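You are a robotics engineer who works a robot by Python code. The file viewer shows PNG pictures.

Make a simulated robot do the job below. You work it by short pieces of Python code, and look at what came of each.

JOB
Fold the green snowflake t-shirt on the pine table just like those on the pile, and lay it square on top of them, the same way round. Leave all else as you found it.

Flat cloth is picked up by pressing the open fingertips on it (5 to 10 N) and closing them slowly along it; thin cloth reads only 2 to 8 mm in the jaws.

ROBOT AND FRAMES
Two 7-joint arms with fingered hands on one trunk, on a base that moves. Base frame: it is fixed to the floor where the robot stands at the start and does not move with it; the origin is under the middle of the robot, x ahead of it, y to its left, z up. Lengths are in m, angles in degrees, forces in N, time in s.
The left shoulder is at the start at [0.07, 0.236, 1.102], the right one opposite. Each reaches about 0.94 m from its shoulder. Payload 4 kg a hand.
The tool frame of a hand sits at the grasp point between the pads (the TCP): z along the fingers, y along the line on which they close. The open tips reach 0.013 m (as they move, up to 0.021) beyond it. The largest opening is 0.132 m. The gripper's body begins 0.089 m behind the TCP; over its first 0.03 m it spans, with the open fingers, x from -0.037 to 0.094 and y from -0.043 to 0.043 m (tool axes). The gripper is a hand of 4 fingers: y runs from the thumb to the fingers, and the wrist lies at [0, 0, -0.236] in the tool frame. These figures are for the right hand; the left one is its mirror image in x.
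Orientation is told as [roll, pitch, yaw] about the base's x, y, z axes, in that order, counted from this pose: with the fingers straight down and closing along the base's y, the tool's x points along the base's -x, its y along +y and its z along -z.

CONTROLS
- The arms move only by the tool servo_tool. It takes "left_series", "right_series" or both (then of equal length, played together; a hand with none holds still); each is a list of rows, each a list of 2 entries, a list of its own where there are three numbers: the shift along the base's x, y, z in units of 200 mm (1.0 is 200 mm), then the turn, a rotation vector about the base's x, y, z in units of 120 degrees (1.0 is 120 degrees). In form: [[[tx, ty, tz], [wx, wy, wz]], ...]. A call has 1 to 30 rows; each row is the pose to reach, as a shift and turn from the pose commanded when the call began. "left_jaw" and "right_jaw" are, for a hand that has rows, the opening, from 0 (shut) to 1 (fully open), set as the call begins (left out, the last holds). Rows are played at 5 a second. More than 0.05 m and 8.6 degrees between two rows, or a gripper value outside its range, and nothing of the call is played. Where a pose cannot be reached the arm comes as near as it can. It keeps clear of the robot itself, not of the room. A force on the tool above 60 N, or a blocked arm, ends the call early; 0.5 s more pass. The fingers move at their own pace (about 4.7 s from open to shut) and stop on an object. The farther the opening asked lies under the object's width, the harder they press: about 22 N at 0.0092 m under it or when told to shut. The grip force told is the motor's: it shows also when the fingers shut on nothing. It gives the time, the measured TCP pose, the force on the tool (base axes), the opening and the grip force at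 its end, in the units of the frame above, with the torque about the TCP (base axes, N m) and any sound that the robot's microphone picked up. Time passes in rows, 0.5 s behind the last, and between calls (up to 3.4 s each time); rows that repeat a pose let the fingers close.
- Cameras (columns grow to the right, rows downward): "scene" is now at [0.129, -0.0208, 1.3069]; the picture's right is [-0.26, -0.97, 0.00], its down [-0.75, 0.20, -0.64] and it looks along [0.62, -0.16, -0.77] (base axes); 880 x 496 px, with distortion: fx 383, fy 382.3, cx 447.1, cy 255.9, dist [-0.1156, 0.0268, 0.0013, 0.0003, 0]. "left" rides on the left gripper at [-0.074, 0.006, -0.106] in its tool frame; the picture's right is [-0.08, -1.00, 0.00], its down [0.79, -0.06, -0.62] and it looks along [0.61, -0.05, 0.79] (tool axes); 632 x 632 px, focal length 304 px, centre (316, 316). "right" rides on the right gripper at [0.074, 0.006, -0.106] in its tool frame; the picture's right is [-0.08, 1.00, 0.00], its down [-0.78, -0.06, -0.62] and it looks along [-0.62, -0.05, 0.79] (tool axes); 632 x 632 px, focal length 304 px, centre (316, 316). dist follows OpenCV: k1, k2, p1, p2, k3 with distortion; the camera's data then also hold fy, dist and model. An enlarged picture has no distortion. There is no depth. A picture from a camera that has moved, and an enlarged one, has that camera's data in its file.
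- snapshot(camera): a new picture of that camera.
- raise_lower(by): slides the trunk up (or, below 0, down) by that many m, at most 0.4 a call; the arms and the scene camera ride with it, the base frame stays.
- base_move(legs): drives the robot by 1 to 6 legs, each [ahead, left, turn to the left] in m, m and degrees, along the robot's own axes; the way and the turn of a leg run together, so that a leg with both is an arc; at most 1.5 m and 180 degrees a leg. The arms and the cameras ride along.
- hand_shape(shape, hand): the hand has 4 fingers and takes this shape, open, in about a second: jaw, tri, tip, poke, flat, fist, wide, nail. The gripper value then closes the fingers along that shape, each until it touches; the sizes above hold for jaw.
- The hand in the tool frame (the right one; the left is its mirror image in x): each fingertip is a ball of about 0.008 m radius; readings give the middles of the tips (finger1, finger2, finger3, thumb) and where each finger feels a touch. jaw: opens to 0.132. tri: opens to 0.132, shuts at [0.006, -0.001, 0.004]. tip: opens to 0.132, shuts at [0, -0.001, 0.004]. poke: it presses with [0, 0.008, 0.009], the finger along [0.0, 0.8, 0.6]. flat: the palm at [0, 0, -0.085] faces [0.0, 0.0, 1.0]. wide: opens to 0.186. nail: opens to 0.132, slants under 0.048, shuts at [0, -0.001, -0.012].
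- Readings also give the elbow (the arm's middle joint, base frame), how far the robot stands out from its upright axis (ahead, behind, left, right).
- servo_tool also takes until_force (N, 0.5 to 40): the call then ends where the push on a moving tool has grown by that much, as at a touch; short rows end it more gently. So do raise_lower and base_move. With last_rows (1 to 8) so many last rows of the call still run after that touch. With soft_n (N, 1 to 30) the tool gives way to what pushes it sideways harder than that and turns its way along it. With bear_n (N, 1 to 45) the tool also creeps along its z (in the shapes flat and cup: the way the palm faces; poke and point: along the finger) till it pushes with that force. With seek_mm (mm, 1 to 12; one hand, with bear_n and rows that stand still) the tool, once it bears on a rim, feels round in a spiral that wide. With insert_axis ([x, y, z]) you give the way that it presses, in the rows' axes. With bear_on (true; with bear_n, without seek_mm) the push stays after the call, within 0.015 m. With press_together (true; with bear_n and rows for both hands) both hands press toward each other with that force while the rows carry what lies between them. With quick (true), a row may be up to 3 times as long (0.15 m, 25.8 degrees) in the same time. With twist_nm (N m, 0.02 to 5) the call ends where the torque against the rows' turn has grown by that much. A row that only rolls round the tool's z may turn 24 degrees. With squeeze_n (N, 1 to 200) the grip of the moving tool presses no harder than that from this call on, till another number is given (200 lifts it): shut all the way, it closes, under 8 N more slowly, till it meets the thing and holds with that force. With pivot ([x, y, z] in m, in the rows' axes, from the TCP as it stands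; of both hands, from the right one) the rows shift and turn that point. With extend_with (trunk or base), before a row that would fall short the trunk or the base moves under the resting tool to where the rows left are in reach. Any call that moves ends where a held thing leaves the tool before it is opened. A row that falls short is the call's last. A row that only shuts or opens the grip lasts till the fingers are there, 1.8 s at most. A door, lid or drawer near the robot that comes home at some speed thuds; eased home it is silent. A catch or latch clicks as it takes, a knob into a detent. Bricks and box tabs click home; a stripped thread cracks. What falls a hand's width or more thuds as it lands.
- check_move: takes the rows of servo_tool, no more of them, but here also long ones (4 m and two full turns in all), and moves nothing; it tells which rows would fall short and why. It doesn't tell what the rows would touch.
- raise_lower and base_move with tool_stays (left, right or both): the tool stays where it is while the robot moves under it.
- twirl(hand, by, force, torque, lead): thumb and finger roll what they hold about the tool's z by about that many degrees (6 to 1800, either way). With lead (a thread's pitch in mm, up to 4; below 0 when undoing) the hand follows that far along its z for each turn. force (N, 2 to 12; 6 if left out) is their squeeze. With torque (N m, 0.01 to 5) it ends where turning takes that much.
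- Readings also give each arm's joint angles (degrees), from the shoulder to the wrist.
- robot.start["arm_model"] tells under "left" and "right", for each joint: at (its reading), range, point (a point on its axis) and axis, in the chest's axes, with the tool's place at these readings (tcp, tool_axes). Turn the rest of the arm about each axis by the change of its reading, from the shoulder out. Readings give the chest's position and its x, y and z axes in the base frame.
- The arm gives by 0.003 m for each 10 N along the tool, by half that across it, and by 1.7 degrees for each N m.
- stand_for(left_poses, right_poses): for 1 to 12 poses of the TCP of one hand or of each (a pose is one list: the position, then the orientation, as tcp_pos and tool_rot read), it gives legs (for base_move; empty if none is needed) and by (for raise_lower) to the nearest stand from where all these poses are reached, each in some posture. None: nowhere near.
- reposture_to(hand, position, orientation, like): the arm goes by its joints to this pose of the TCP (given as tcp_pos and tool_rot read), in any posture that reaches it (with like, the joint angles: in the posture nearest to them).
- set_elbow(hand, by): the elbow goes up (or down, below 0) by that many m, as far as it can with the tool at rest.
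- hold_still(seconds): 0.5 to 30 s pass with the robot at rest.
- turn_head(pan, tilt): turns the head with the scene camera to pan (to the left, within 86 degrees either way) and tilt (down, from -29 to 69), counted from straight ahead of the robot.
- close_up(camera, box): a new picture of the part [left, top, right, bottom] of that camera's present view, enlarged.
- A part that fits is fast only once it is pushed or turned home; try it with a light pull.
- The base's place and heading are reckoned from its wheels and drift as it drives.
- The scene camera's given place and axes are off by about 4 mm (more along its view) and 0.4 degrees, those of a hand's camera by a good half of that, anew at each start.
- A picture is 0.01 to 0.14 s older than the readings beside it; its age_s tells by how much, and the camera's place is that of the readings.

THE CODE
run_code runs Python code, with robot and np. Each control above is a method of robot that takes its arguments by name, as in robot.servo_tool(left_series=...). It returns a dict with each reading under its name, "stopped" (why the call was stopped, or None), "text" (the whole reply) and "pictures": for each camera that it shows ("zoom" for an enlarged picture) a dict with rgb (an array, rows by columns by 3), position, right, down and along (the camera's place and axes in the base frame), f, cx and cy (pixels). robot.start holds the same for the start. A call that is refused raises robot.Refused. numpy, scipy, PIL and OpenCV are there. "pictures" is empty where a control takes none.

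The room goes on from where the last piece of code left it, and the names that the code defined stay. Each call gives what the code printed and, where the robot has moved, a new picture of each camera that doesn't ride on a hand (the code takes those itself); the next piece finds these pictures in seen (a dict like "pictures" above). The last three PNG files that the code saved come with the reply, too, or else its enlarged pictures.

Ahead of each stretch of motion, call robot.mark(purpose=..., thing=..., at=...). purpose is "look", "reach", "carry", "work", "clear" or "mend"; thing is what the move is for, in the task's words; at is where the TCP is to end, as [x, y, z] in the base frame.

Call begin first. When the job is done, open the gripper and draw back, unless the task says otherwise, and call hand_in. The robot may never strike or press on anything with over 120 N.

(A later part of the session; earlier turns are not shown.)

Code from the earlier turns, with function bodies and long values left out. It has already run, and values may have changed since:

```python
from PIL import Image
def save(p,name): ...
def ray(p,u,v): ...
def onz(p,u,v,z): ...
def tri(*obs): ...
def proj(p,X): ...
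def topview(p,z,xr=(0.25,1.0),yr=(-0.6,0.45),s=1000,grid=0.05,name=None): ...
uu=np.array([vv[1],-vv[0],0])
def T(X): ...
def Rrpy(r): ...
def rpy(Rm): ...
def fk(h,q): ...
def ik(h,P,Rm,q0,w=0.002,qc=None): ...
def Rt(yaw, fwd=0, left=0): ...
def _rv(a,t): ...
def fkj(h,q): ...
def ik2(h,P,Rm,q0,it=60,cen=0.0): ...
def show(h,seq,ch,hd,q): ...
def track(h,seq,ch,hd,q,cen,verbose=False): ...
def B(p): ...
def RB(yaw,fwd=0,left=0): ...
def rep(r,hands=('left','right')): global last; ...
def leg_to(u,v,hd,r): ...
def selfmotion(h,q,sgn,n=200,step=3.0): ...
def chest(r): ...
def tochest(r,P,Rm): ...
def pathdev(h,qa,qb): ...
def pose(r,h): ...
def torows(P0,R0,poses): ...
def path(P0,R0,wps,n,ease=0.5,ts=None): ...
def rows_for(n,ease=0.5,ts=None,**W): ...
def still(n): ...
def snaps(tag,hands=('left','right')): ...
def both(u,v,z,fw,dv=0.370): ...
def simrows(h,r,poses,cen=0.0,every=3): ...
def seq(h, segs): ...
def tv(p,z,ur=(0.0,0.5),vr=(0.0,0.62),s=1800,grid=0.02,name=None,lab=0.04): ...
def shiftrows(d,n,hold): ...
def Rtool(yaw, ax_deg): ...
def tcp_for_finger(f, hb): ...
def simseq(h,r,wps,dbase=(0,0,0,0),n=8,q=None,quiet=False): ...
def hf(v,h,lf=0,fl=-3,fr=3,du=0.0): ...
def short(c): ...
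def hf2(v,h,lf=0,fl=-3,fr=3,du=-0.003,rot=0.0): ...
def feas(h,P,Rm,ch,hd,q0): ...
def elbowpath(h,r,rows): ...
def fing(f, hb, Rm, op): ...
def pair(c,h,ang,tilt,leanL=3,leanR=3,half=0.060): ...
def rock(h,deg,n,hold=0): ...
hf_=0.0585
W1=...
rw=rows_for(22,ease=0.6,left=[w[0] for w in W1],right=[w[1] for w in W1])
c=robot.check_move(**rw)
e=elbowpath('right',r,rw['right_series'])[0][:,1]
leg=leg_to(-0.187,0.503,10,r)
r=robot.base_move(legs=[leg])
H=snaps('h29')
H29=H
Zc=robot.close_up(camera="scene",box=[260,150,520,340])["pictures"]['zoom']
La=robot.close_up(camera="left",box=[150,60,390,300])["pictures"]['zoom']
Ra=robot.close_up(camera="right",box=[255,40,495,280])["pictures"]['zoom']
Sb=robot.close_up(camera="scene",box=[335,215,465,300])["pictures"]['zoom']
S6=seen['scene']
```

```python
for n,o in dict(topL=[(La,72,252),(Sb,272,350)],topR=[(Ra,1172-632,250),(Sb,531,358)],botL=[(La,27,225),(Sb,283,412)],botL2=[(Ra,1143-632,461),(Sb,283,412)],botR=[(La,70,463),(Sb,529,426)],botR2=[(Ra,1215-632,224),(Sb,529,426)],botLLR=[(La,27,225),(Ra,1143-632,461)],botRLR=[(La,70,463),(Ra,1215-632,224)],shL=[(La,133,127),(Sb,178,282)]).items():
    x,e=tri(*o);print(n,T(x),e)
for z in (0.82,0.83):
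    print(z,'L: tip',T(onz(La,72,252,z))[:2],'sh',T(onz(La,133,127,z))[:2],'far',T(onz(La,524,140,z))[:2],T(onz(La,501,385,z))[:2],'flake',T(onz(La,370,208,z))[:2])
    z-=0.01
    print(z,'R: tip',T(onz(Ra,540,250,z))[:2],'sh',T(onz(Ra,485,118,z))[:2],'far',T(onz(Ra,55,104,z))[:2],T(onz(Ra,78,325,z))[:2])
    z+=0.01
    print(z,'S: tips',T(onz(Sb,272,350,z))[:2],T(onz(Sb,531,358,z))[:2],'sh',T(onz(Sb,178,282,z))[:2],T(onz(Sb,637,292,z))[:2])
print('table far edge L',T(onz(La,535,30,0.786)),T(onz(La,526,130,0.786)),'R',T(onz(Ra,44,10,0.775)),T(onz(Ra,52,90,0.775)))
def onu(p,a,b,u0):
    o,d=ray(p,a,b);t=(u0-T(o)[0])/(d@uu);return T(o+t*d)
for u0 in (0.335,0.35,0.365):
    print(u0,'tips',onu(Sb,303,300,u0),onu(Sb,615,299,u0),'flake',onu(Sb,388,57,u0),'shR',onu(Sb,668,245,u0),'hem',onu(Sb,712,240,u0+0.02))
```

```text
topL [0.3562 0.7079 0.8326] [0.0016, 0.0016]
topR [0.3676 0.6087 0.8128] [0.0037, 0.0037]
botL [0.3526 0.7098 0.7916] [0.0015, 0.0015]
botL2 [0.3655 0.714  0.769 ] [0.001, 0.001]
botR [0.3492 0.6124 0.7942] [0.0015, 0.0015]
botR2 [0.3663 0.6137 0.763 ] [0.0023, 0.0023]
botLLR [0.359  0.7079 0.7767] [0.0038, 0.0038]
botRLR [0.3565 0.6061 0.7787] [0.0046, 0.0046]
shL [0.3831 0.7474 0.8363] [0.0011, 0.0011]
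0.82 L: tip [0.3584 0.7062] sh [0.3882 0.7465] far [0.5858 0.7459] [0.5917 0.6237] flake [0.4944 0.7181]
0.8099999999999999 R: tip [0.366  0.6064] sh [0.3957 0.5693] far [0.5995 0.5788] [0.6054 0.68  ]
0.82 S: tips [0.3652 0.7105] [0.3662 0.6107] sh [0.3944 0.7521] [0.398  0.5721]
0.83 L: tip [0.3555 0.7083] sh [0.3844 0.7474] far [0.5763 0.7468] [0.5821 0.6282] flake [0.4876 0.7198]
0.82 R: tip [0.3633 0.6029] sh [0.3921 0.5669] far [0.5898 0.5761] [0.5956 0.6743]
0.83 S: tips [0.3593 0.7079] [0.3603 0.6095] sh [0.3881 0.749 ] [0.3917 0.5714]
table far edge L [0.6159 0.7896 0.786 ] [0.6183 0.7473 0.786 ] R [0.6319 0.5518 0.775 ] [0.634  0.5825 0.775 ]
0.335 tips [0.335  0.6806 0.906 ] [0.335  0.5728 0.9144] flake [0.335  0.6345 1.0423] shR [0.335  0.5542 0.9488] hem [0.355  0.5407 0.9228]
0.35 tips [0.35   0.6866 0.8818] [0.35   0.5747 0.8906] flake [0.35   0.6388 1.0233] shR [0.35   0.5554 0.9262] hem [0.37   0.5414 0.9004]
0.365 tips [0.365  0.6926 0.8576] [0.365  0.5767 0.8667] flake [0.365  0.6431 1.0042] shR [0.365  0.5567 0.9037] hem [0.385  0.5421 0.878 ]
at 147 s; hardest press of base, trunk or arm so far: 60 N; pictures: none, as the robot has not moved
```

```python
def pl(u,h,tilt,v=0.662,ang=90,lL=2,lR=5,half=0.0555):
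    o=pair((u,v),h,ang,tilt,lL,lR,half)
    return [(o[0][0]-0.001*uu,o[0][1]),(o[1][0]+0.001*uu,o[1][1])]
W=[pl(0.305,0.265,40,0.655,90,0,9),pl(0.308,0.238,39,0.661,90,1,7),pl(0.37,0.224,36),pl(0.44,0.18,34),pl(0.495,0.133,32)]
rw=rows_for(26,ease=0.5,left=[w[0] for w in W],right=[w[1] for w in W])
c=robot.check_move(**rw);print(short(c));e=elbowpath('right',r,rw['right_series'])[0];print(e[:,1].min(),e[:,2].min())
W2=W+[pl(0.57,0.06,28)]
print(short(robot.check_move(**rows_for(26,ease=0,left=[w[0] for w in W2],right=[w[1] for w in W2]))))
if c['text'].startswith('every row'):
    r=robot.servo_tool(**rw);rep(r)
    H=snaps('h30')
    Sb=robot.close_up(camera="scene",box=[315,185,485,300])["pictures"]['zoom'];save(Sb,'sb.png')
```

```text
['every row is in reach']
0.24900306166472952 1.0415611898082648
['every row is in reach']
t 153.4 stopped None base [0.1933, 0.0131, 24.0] chest z 1.352
  left T [0.491  0.7197 0.9317] rot [-32.2, 1.6, 102.2] F [0.5, -0.5, 0.4] w 0.0016 g 21.5 
     q [89.3, 21.2, -117.6, 80.4, -39.1, -19.2, -44.4] elbow [0.1456 0.9109 1.334 ]
  right T [0.4985 0.6    0.9207] rot [-32.3, -4.3, 106.0] F [-1.2, 1.0, -1.0] w 0.0022 g 21.7 
     q [31.9, 4.2, -36.3, 80.2, -10.6, -77.2, -124.2] elbow [0.1247 0.3194 1.07  ]
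at 154 s; hardest press of base, trunk or arm so far: 60 N; pictures: scene, h30.png, sb.png
```

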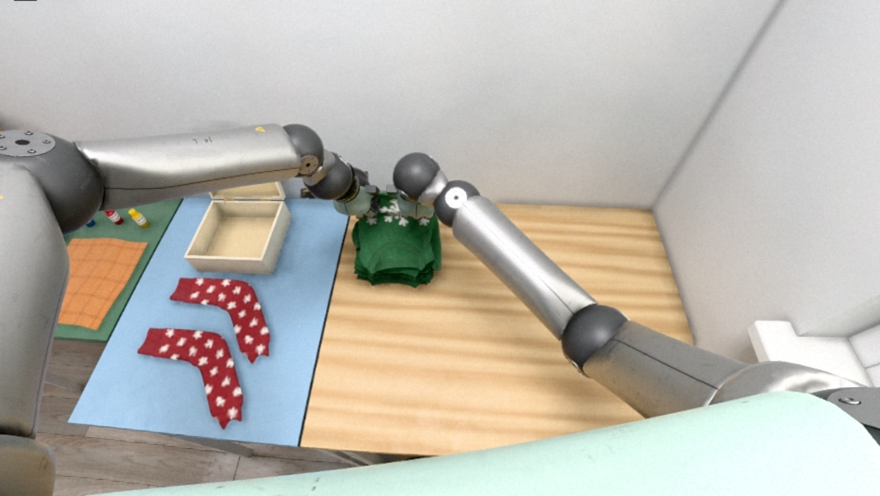

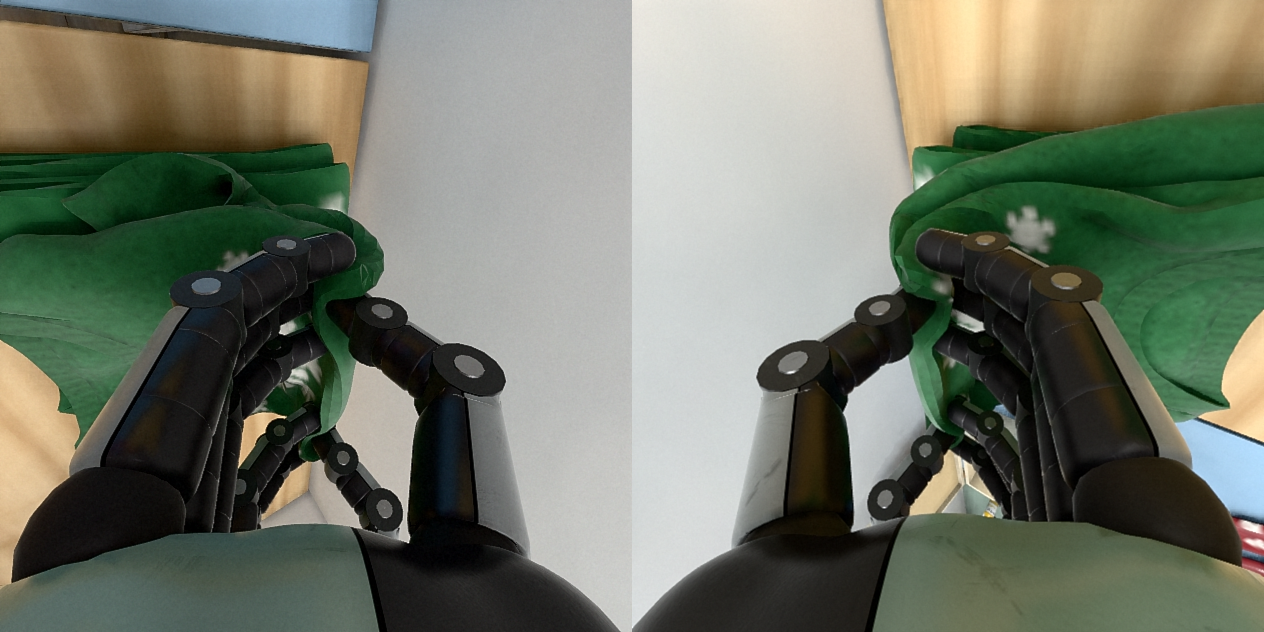

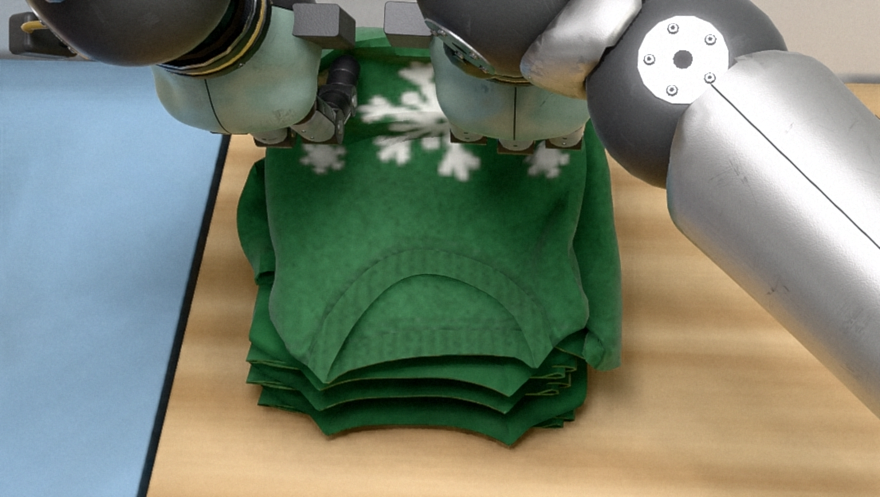

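```python
La=robot.close_up(camera="left",box=[0,90,390,480])["pictures"]['zoom']
Ra=robot.close_up(camera="right",box=[240,60,630,450])["pictures"]['zoom']
Image.fromarray(np.hstack([La['rgb'],Ra['rgb']])).save('h30z.png')
Lb=robot.close_up(camera="left",box=[40,110,290,290])["pictures"]['zoom'];save(Lb,'lb.png')
tv(Sb,0.84,ur=(0.30,0.62),vr=(0.50,0.82),s=2500,name='tv1.png');
```

```text
at 154 s; hardest press of base, trunk or arm so far: 60 N; pictures: h30z.png, lb.png, tv1.png
```

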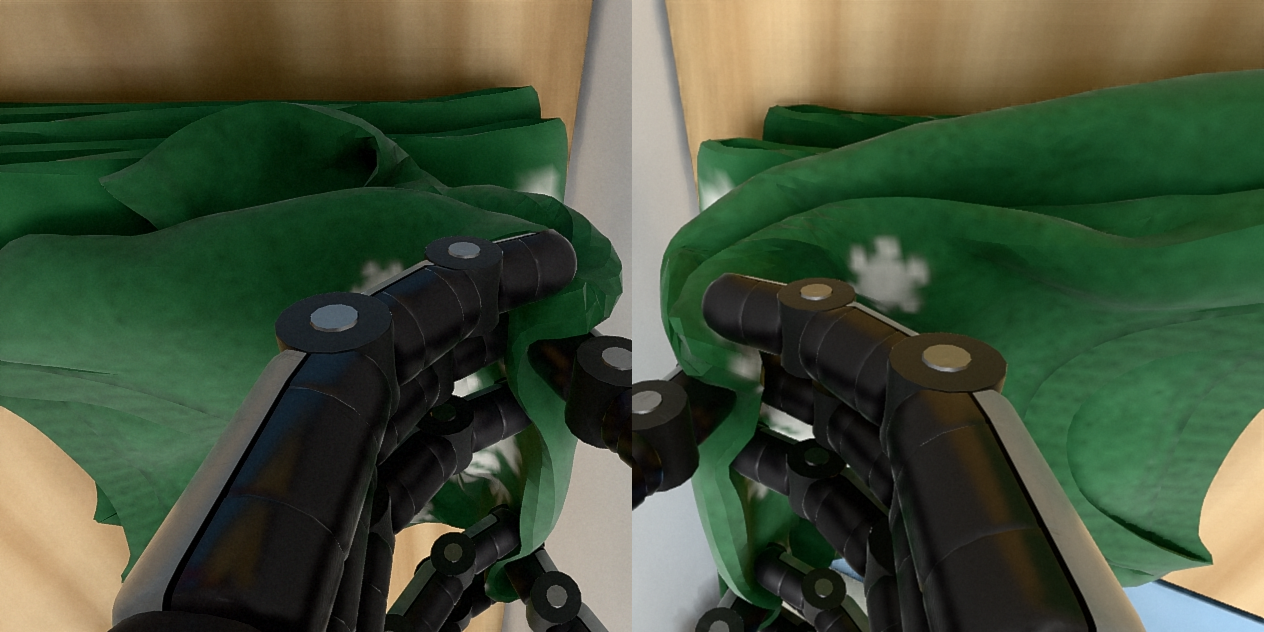

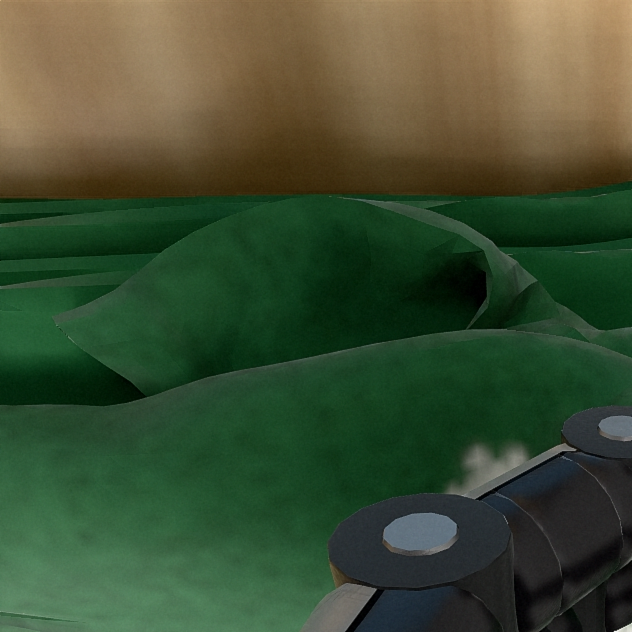

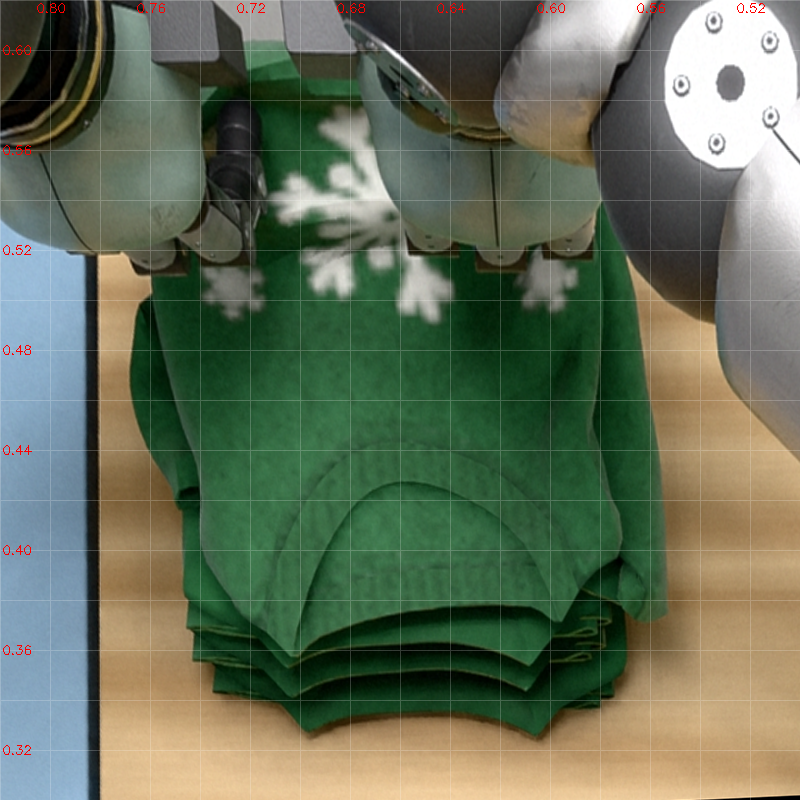

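```python
W=[pl(0.535,0.098,30),pl(0.562,0.068,27)]
rw=rows_for(11,ease=0.7,left=[w[0] for w in W],right=[w[1] for w in W])
c=robot.check_move(**rw);print(short(c))
if c['text'].startswith('every row'):
    r=robot.servo_tool(**rw);rep(r)
    H=snaps('h31')
    Sb=robot.close_up(camera="scene",box=[315,185,485,300])["pictures"]['zoom'];save(Sb,'sb.png')
    tv(Sb,0.845,ur=(0.30,0.62),vr=(0.50,0.82),s=2500,name='tv1.png');
```

```text
['every row is in reach']
t 156.7 stopped None base [0.1932, 0.0131, 24.1] chest z 1.3522
  left T [0.5567 0.7224 0.872 ] rot [-27.1, 2.0, 102.5] F [-1.8, -1.2, 7.2] w 0.0018 g 22.1 
     q [79.7, 4.7, -119.2, 42.2, -37.7, 0.4, -54.2] elbow [0.17   0.8148 1.275 ]
  right T [0.5649 0.602  0.86  ] rot [-27.3, -4.4, 106.1] F [-3.8, 0.1, 4.5] w 0.0022 g 21.9 
     q [43.1, -3.4, -30.7, 47.8, -11.2, -62.2, -130.4] elbow [0.1673 0.3711 1.119 ]
at 157 s; hardest press of base, trunk or arm so far: 60 N; pictures: scene, h31.png, sb.png, tv1.png
```

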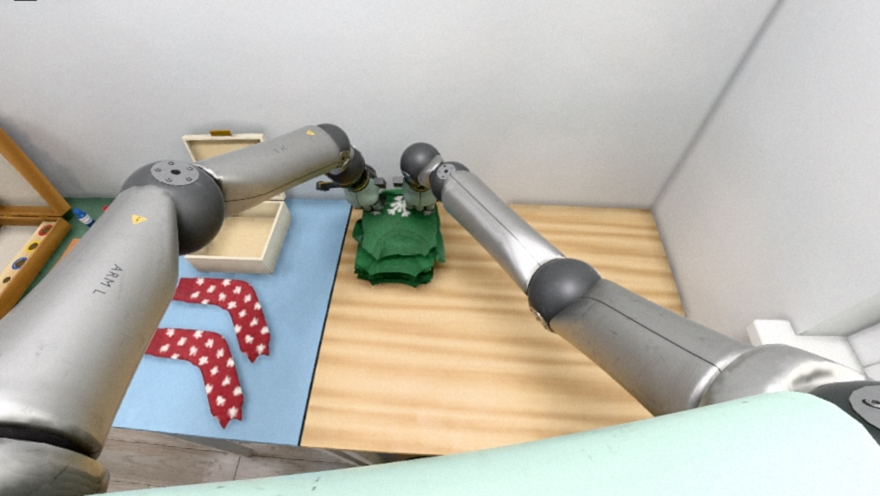

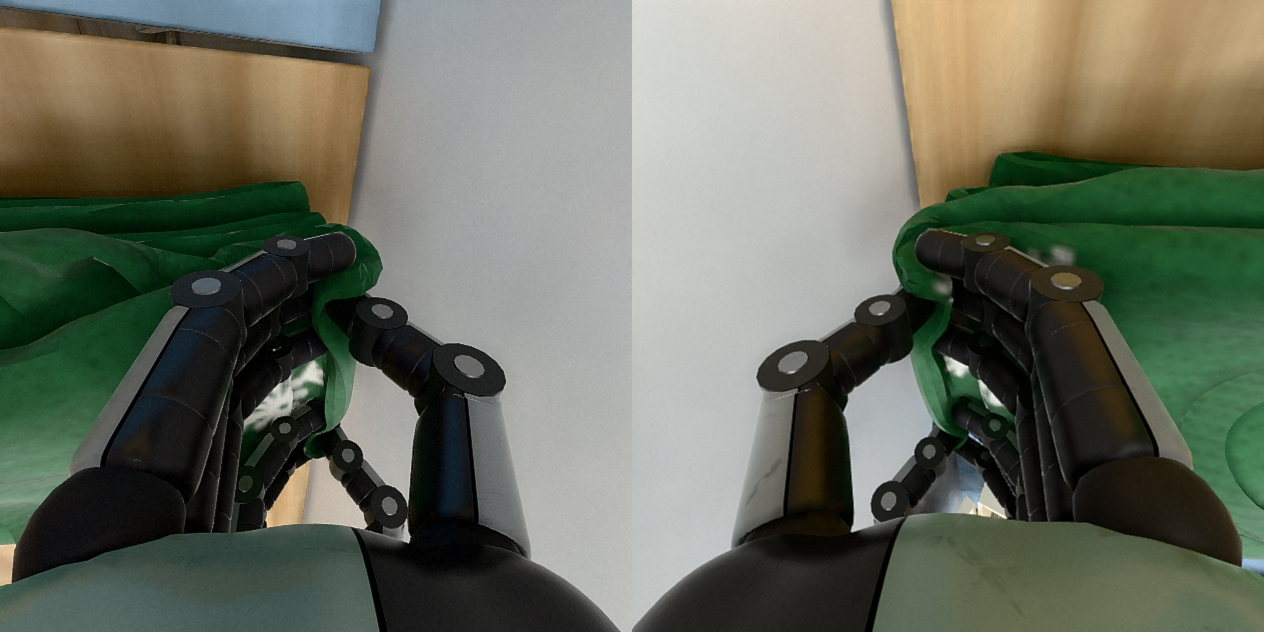

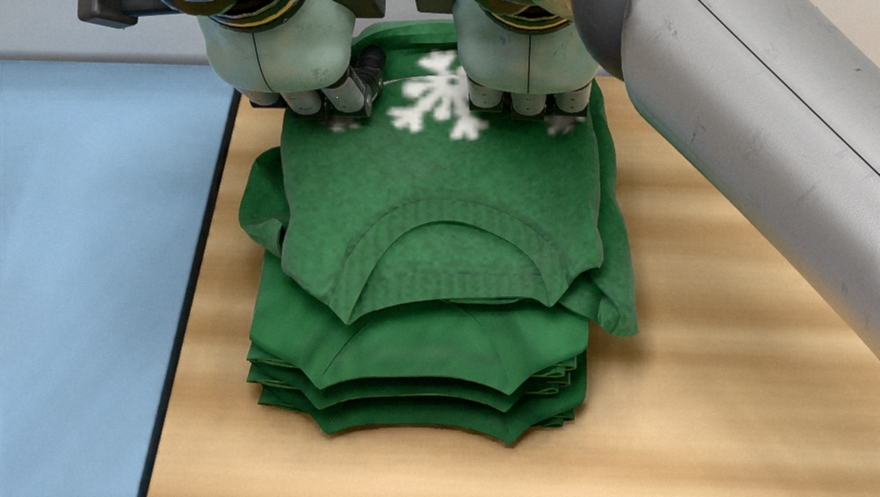

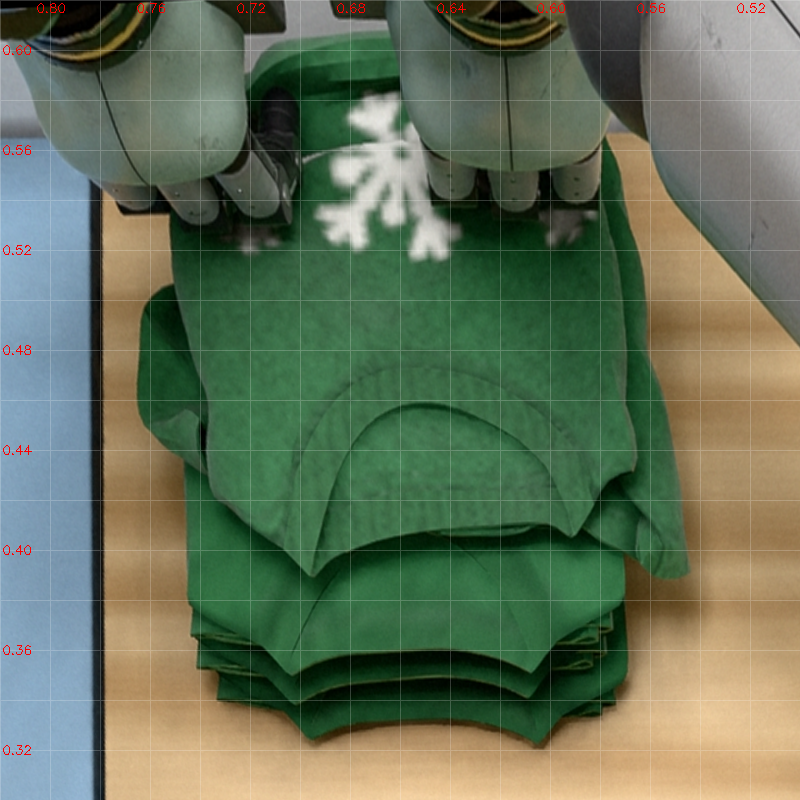

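```python
La=robot.close_up(camera="left",box=[0,170,260,430])["pictures"]['zoom']
Ra=robot.close_up(camera="right",box=[372,120,632,380])["pictures"]['zoom']
Image.fromarray(np.hstack([La['rgb'],Ra['rgb']])).save('h31z.png')
Sl=robot.close_up(camera="scene",box=[340,205,400,265])["pictures"]['zoom']
Sr=robot.close_up(camera="scene",box=[400,220,460,280])["pictures"]['zoom']
save(Sl,'sl.png');save(Sr,'sr.png')
```

```text
at 157 s; hardest press of base, trunk or arm so far: 60 N; pictures: h31z.png, sl.png, sr.png
```

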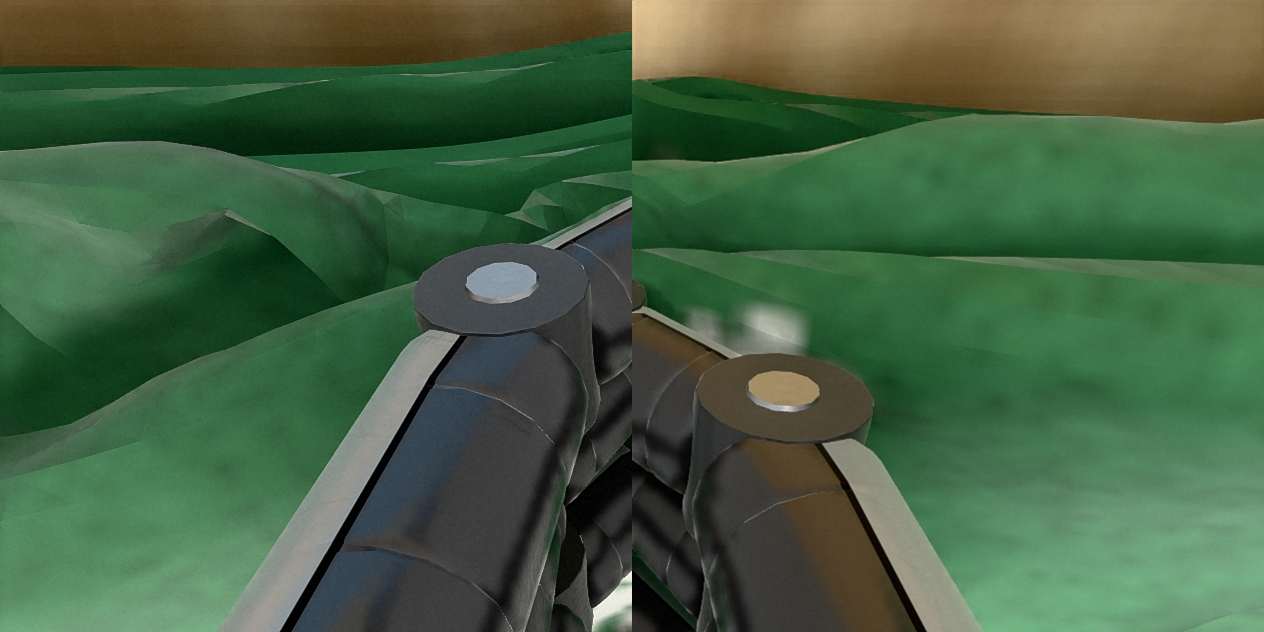

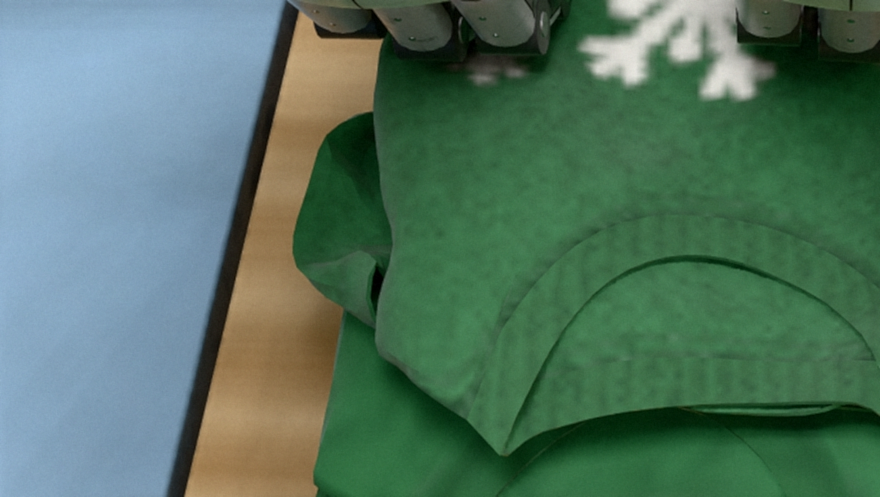

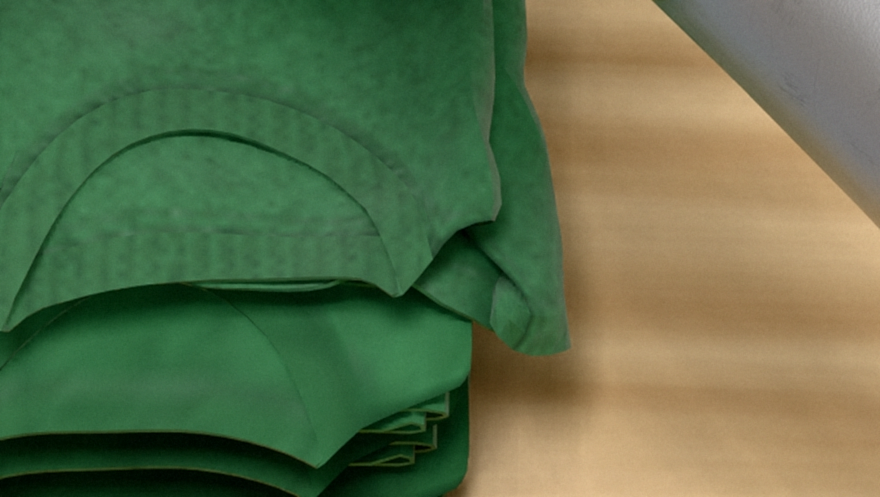

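```python
def cam_at(h,Tp,rot):
    P0,R0=pose(r,h);p=H[h];P1,R1=B(Tp),Rrpy(rot);M=R1@R0.T
    return dict(position=P1+M@(p['position']-P0),right=M@p['right'],down=M@p['down'],along=M@p['along'],f=p['f'],cx=p['cx'],cy=p['cy'])
cL=cam_at('left',(0.491,0.7197,0.9317),[-32.2,1.6,102.2]);cR=cam_at('right',(0.4985,0.6,0.9207),[-32.3,-4.3,106.0])
for n,o in dict(FL=[(H29['left'],348,114),(cL,348,165)],FL2=[(H29['left'],337,104),(cL,331,145)],FR=[(H29['right'],908-632,80),(cR,915-632,149)],FRb=[(H29['right'],936-632,68),(cR,957-632,127)]).items():
    x,e=tri(*o);print(n,T(x),e)
W=[pl(0.51,0.125,30),pl(0.42,0.215,35),pl(0.33,0.268,40,0.663,88,0,8),pl(0.275,0.255,42,0.663,86,0,9),pl(0.265,0.222,41,0.663,86,1,8)]
rw=rows_for(24,ease=0.6,left=[w[0] for w in W],right=[w[1] for w in W])
c=robot.check_move(**rw);print(short(c));e=elbowpath('right',r,rw['right_series'])[0];print(e[:,1].min(),e[:,2].min())
```

```text
FL [0.571  0.746  0.8374] [0.0027, 0.0027]
FL2 [0.5741 0.7534 0.811 ] [0.0029, 0.0029]
FR [0.5744 0.5713 0.8346] [0.0017, 0.0017]
FRb [0.5681 0.5682 0.7915] [0.0017, 0.0017]
['every row is in reach']
0.24222631894345625 1.0557625089268636
at 157 s; hardest press of base, trunk or arm so far: 60 N; pictures: scene
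```

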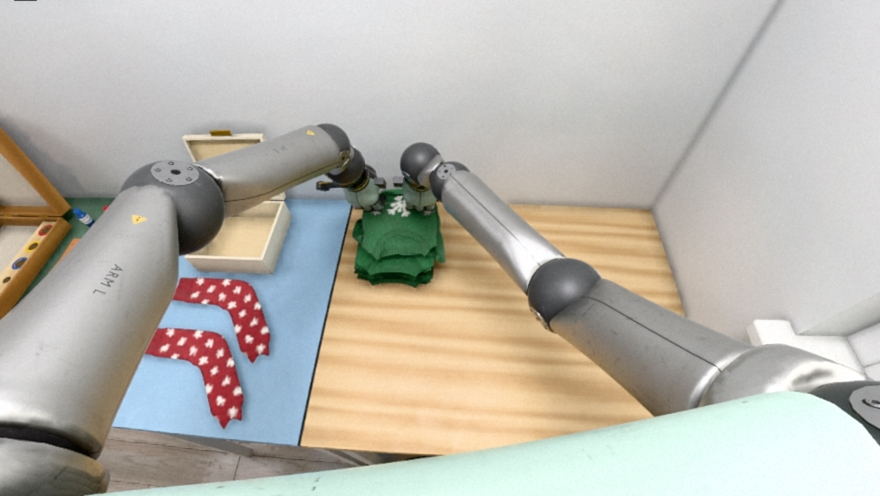

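```python
W=[pl(0.525,0.125,30),pl(0.45,0.215,35),pl(0.39,0.285,39,0.663,88,0,8),pl(0.30,0.283,43,0.663,86,0,10),pl(0.268,0.25,43,0.663,86,0,9),pl(0.265,0.215,41,0.663,86,1,8)]
rw=rows_for(28,ease=0.6,left=[w[0] for w in W],right=[w[1] for w in W])
c=robot.check_move(**rw);print(short(c));e=elbowpath('right',r,rw['right_series'])[0];print(e[:,1].min(),e[:,2].min())
if c['text'].startswith('every row'):
    robot.mark(purpose="mend",thing="folded green t-shirt: lay it again, straight",at=pl(0.535,0.08,27)[1][0].tolist())
    r=robot.servo_tool(**rw);rep(r)
    H=snaps('h32')
    La=robot.close_up(camera="left",box=[130,60,410,340])["pictures"]['zoom']
    Ra=robot.close_up(camera="right",box=[230,20,510,300])["pictures"]['zoom']
    Image.fromarray(np.hstack([La['rgb'],Ra['rgb']])).save('h32z.png')
    Sb=robot.close_up(camera="scene",box=[300,215,490,335])["pictures"]['zoom'];save(Sb,'sb.png')
```

```text
['every row is in reach']
0.24054786899843456 1.0603245764068063
t 162.6 stopped None base [0.1933, 0.0131, 24.0] chest z 1.3518
  left T [0.2649 0.7246 1.0094] rot [-41.0, 0.8, 99.3] F [0.8, -3.0, 0.7] w 0.0018 g 21.8 
     q [97.2, 43.8, -120.5, 136.2, -49.3, -52.6, -27.2] elbow [0.0601 1.0179 1.3699]
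  right T [0.2651 0.603  1.0006] rot [-41.1, -6.1, 104.8] F [-1.7, 3.0, -1.4] w 0.0021 g 22.1 
     q [31.4, 19.2, -68.4, 124.2, -12.7, -104.5, -87.0] elbow [0.1205 0.2375 1.07  ]
at 164 s; hardest press of base, trunk or arm so far: 60 N; pictures: scene, h32.png, h32z.png, sb.png
```

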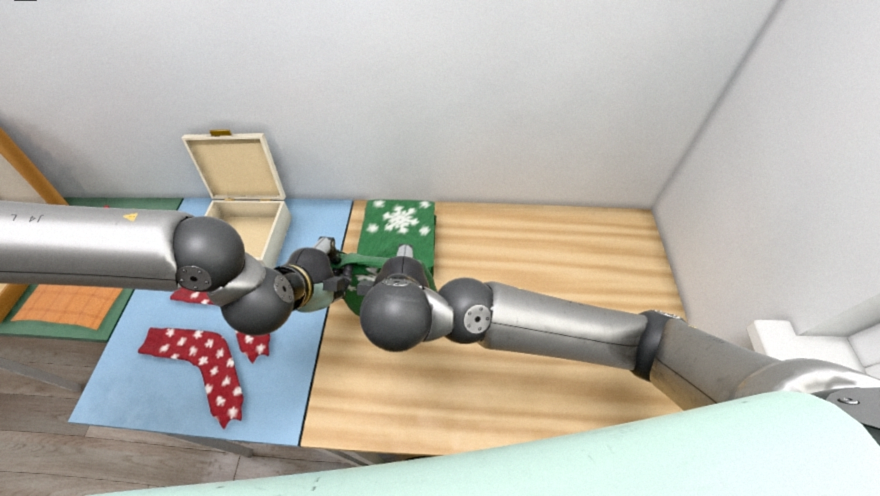

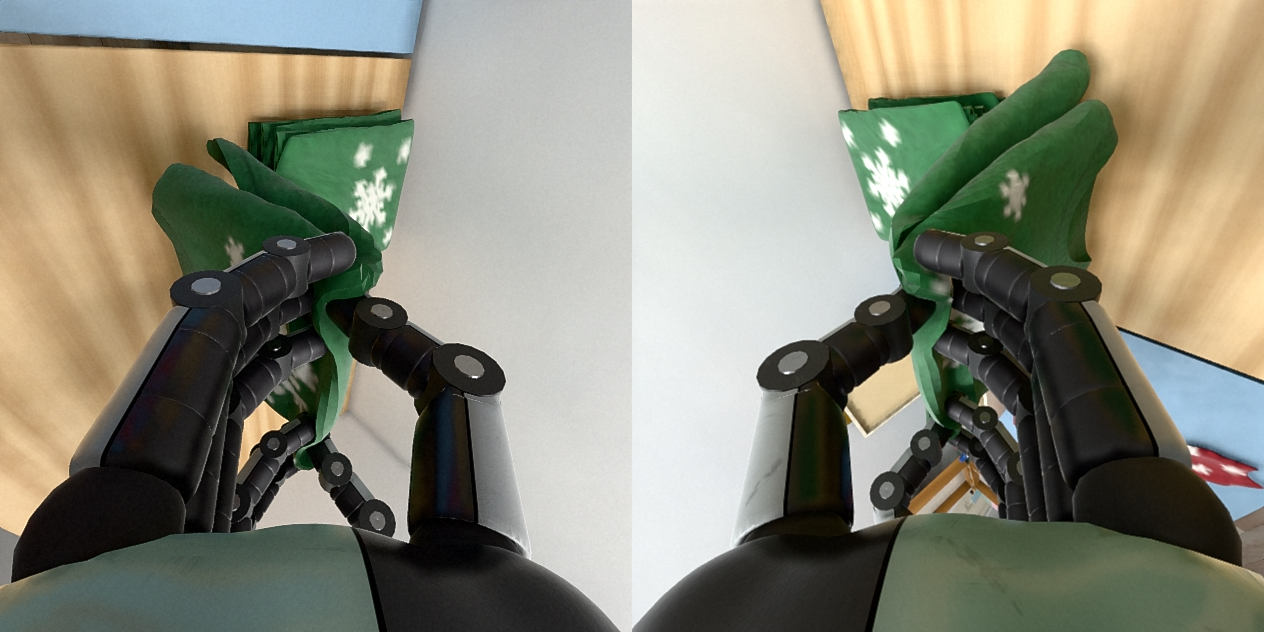

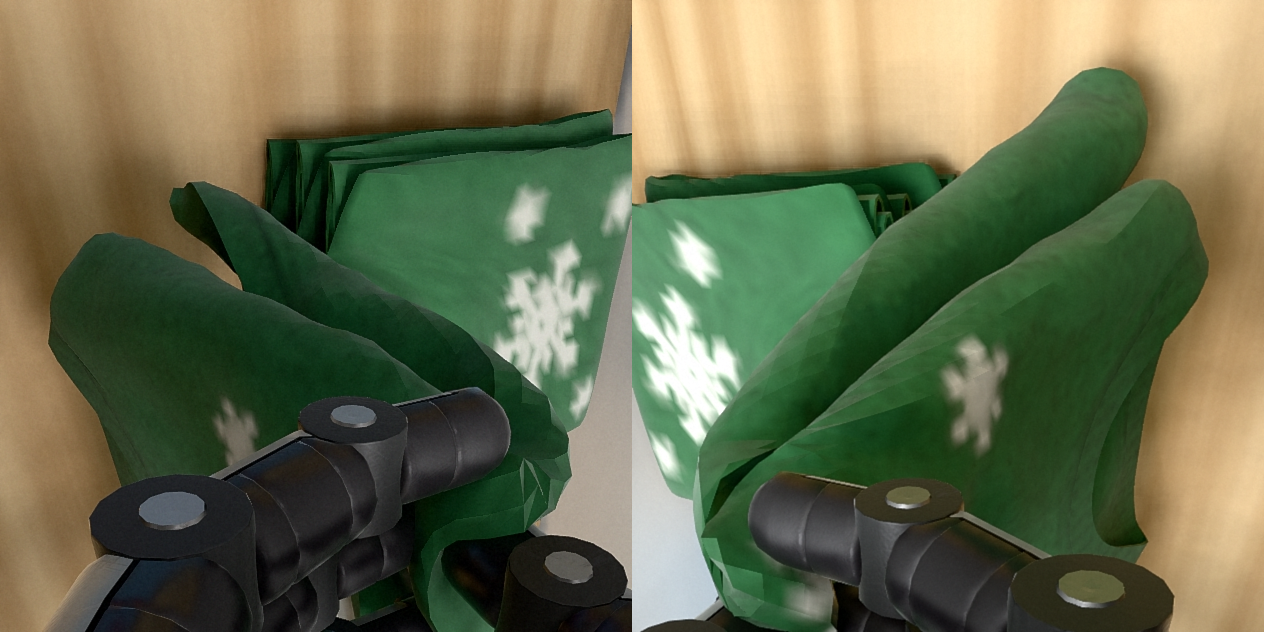

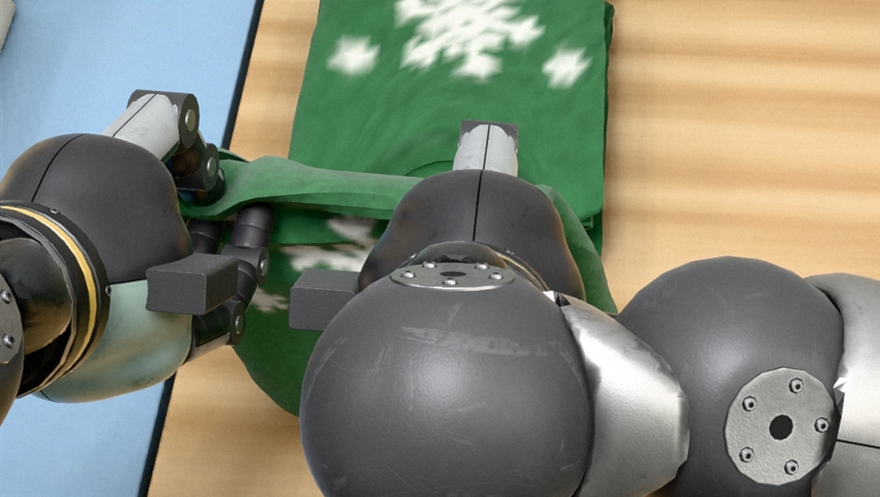

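```python
def p2(u,h,tilt,lL=2,lR=5,v=0.663,ang=86): return pl(u,h,tilt,v,ang,lL,lR,0.055)
W=[p2(0.30,0.201,39,1,7),p2(0.36,0.196,36),p2(0.425,0.172,34),p2(0.485,0.128,31)]
rw=rows_for(20,ease=0.5,left=[w[0] for w in W],right=[w[1] for w in W])
c=robot.check_move(**rw);print(short(c));e=elbowpath('right',r,rw['right_series'])[0];print(e[:,1].min(),e[:,2].min())
if c['text'].startswith('every row'):
    robot.mark(purpose="carry",thing="folded green t-shirt onto the pile",at=p2(0.535,0.08,27)[1][0].tolist())
    r=robot.servo_tool(**rw);rep(r)
    H=snaps('h33')
    Sb=robot.close_up(camera="scene",box=[315,185,485,300])["pictures"]['zoom'];save(Sb,'sb.png')
    tv(Sb,0.845,ur=(0.30,0.62),vr=(0.50,0.82),s=2500,name='tv1.png');
```

```text
['every row is in reach']
0.23934766922348086 1.0563073963239666
t 168.7 stopped None base [0.1933, 0.0131, 24.0] chest z 1.3514
  left T [0.4857 0.7234 0.9278] rot [-30.9, 1.4, 98.2] F [0.3, -1.0, 0.3] w 0.0018 g 21.9 
     q [88.5, 23.0, -116.2, 80.4, -39.0, -16.9, -50.2] elbow [0.1404 0.9195 1.3291]
  right T [0.4858 0.6023 0.915 ] rot [-31.0, -4.4, 101.9] F [-1.3, 1.2, -0.6] w 0.0022 g 21.8 
     q [33.1, 4.8, -38.9, 80.1, -15.7, -79.6, -113.1] elbow [0.1308 0.3182 1.074 ]
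at 169 s; hardest press of base, trunk or arm so far: 60 N; pictures: scene, h33.png, sb.png, tv1.png
```

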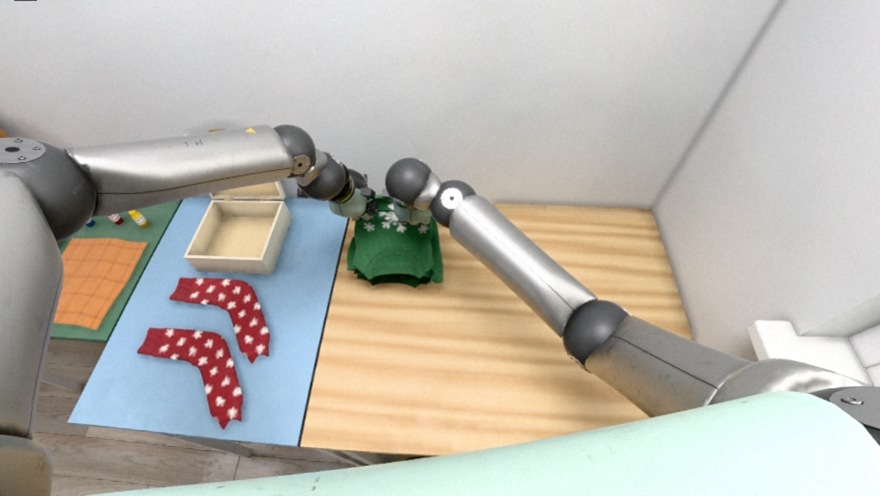

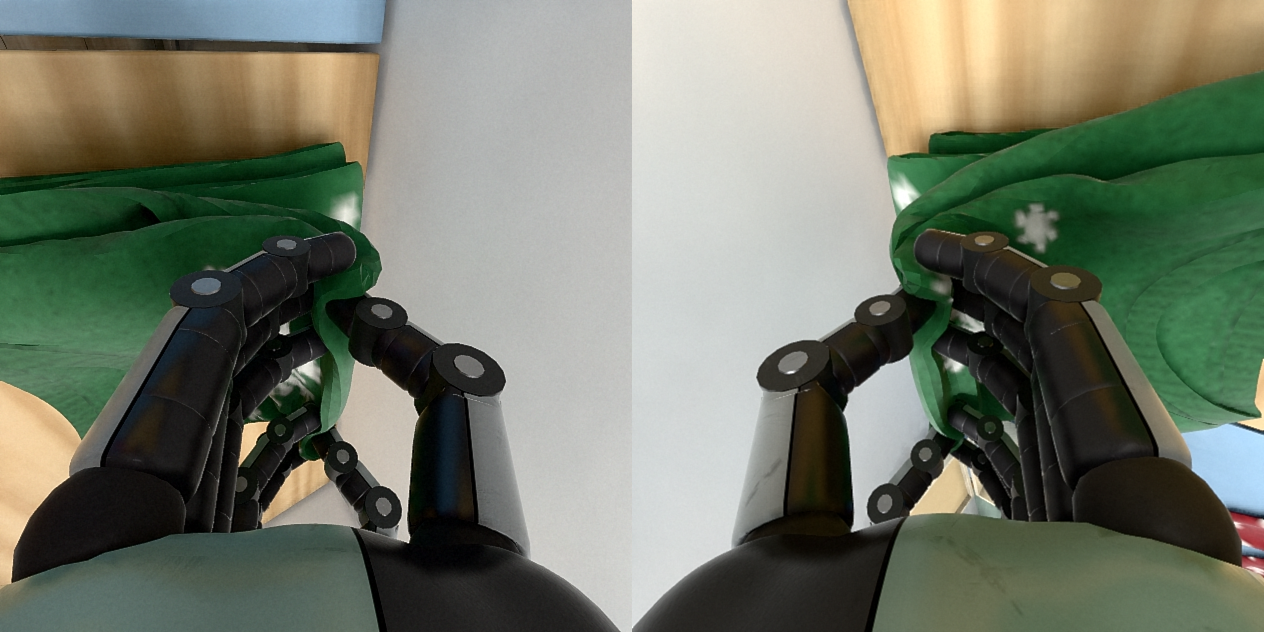

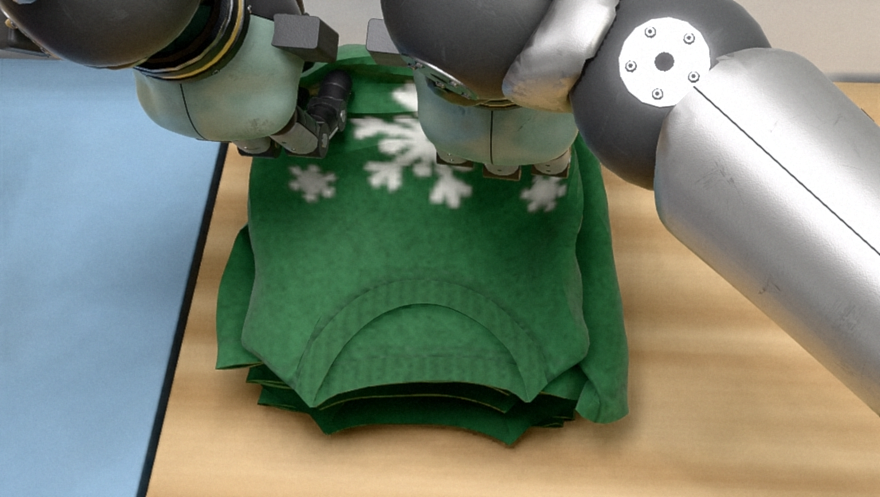

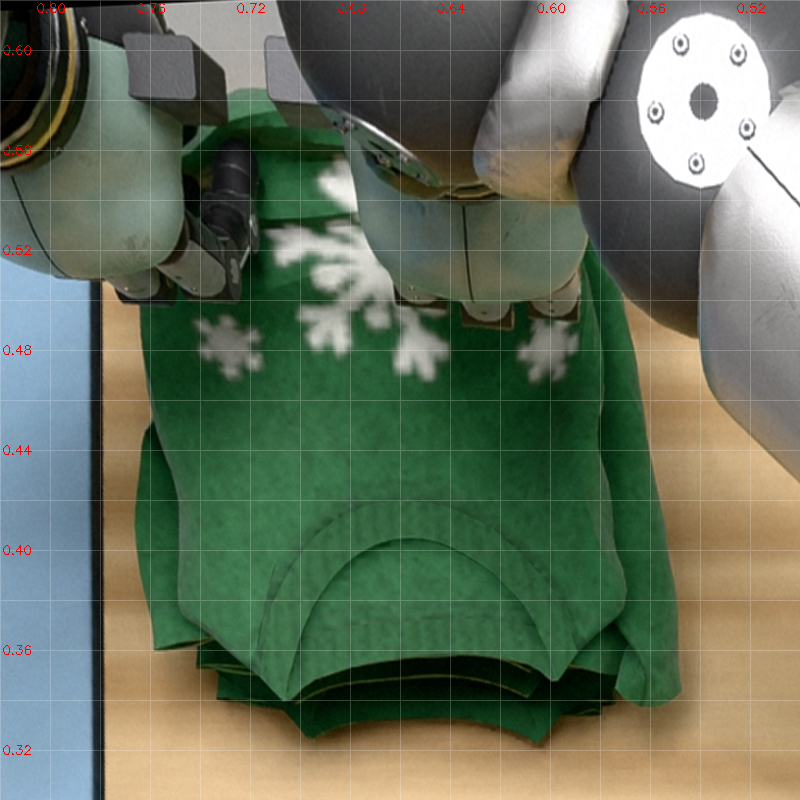

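```python
W=[p2(0.514,0.102,29),p2(0.536,0.079,25)]
rw=rows_for(9,ease=0.7,left=[w[0] for w in W],right=[w[1] for w in W])
c=robot.check_move(**rw);print(short(c))
if c['text'].startswith('every row'):
    r=robot.servo_tool(**rw);rep(r)
    H=snaps('h34')
    Sb=robot.close_up(camera="scene",box=[315,185,485,300])["pictures"]['zoom'];save(Sb,'sb.png')
    tv(Sb,0.85,ur=(0.30,0.62),vr=(0.50,0.82),s=2500,name='tv1.png');
```

```text
['every row is in reach']
t 171.5 stopped None base [0.1933, 0.0131, 24.0] chest z 1.3514
  left T [0.5351 0.7227 0.878 ] rot [-24.9, 2.2, 98.8] F [-0.1, -0.6, 1.9] w 0.0018 g 22.2 
     q [81.8, 9.7, -117.0, 51.2, -39.9, -1.1, -56.8] elbow [0.1656 0.8446 1.2879]
  right T [0.5367 0.603  0.8676] rot [-25.2, -4.6, 101.9] F [-1.3, 0.6, -0.3] w 0.0022 g 22.0 
     q [40.9, -1.0, -33.4, 56.5, -18.8, -69.2, -116.8] elbow [0.1606 0.3561 1.106 ]
at 172 s; hardest press of base, trunk or arm so far: 60 N; pictures: scene, h34.png, sb.png, tv1.png
```

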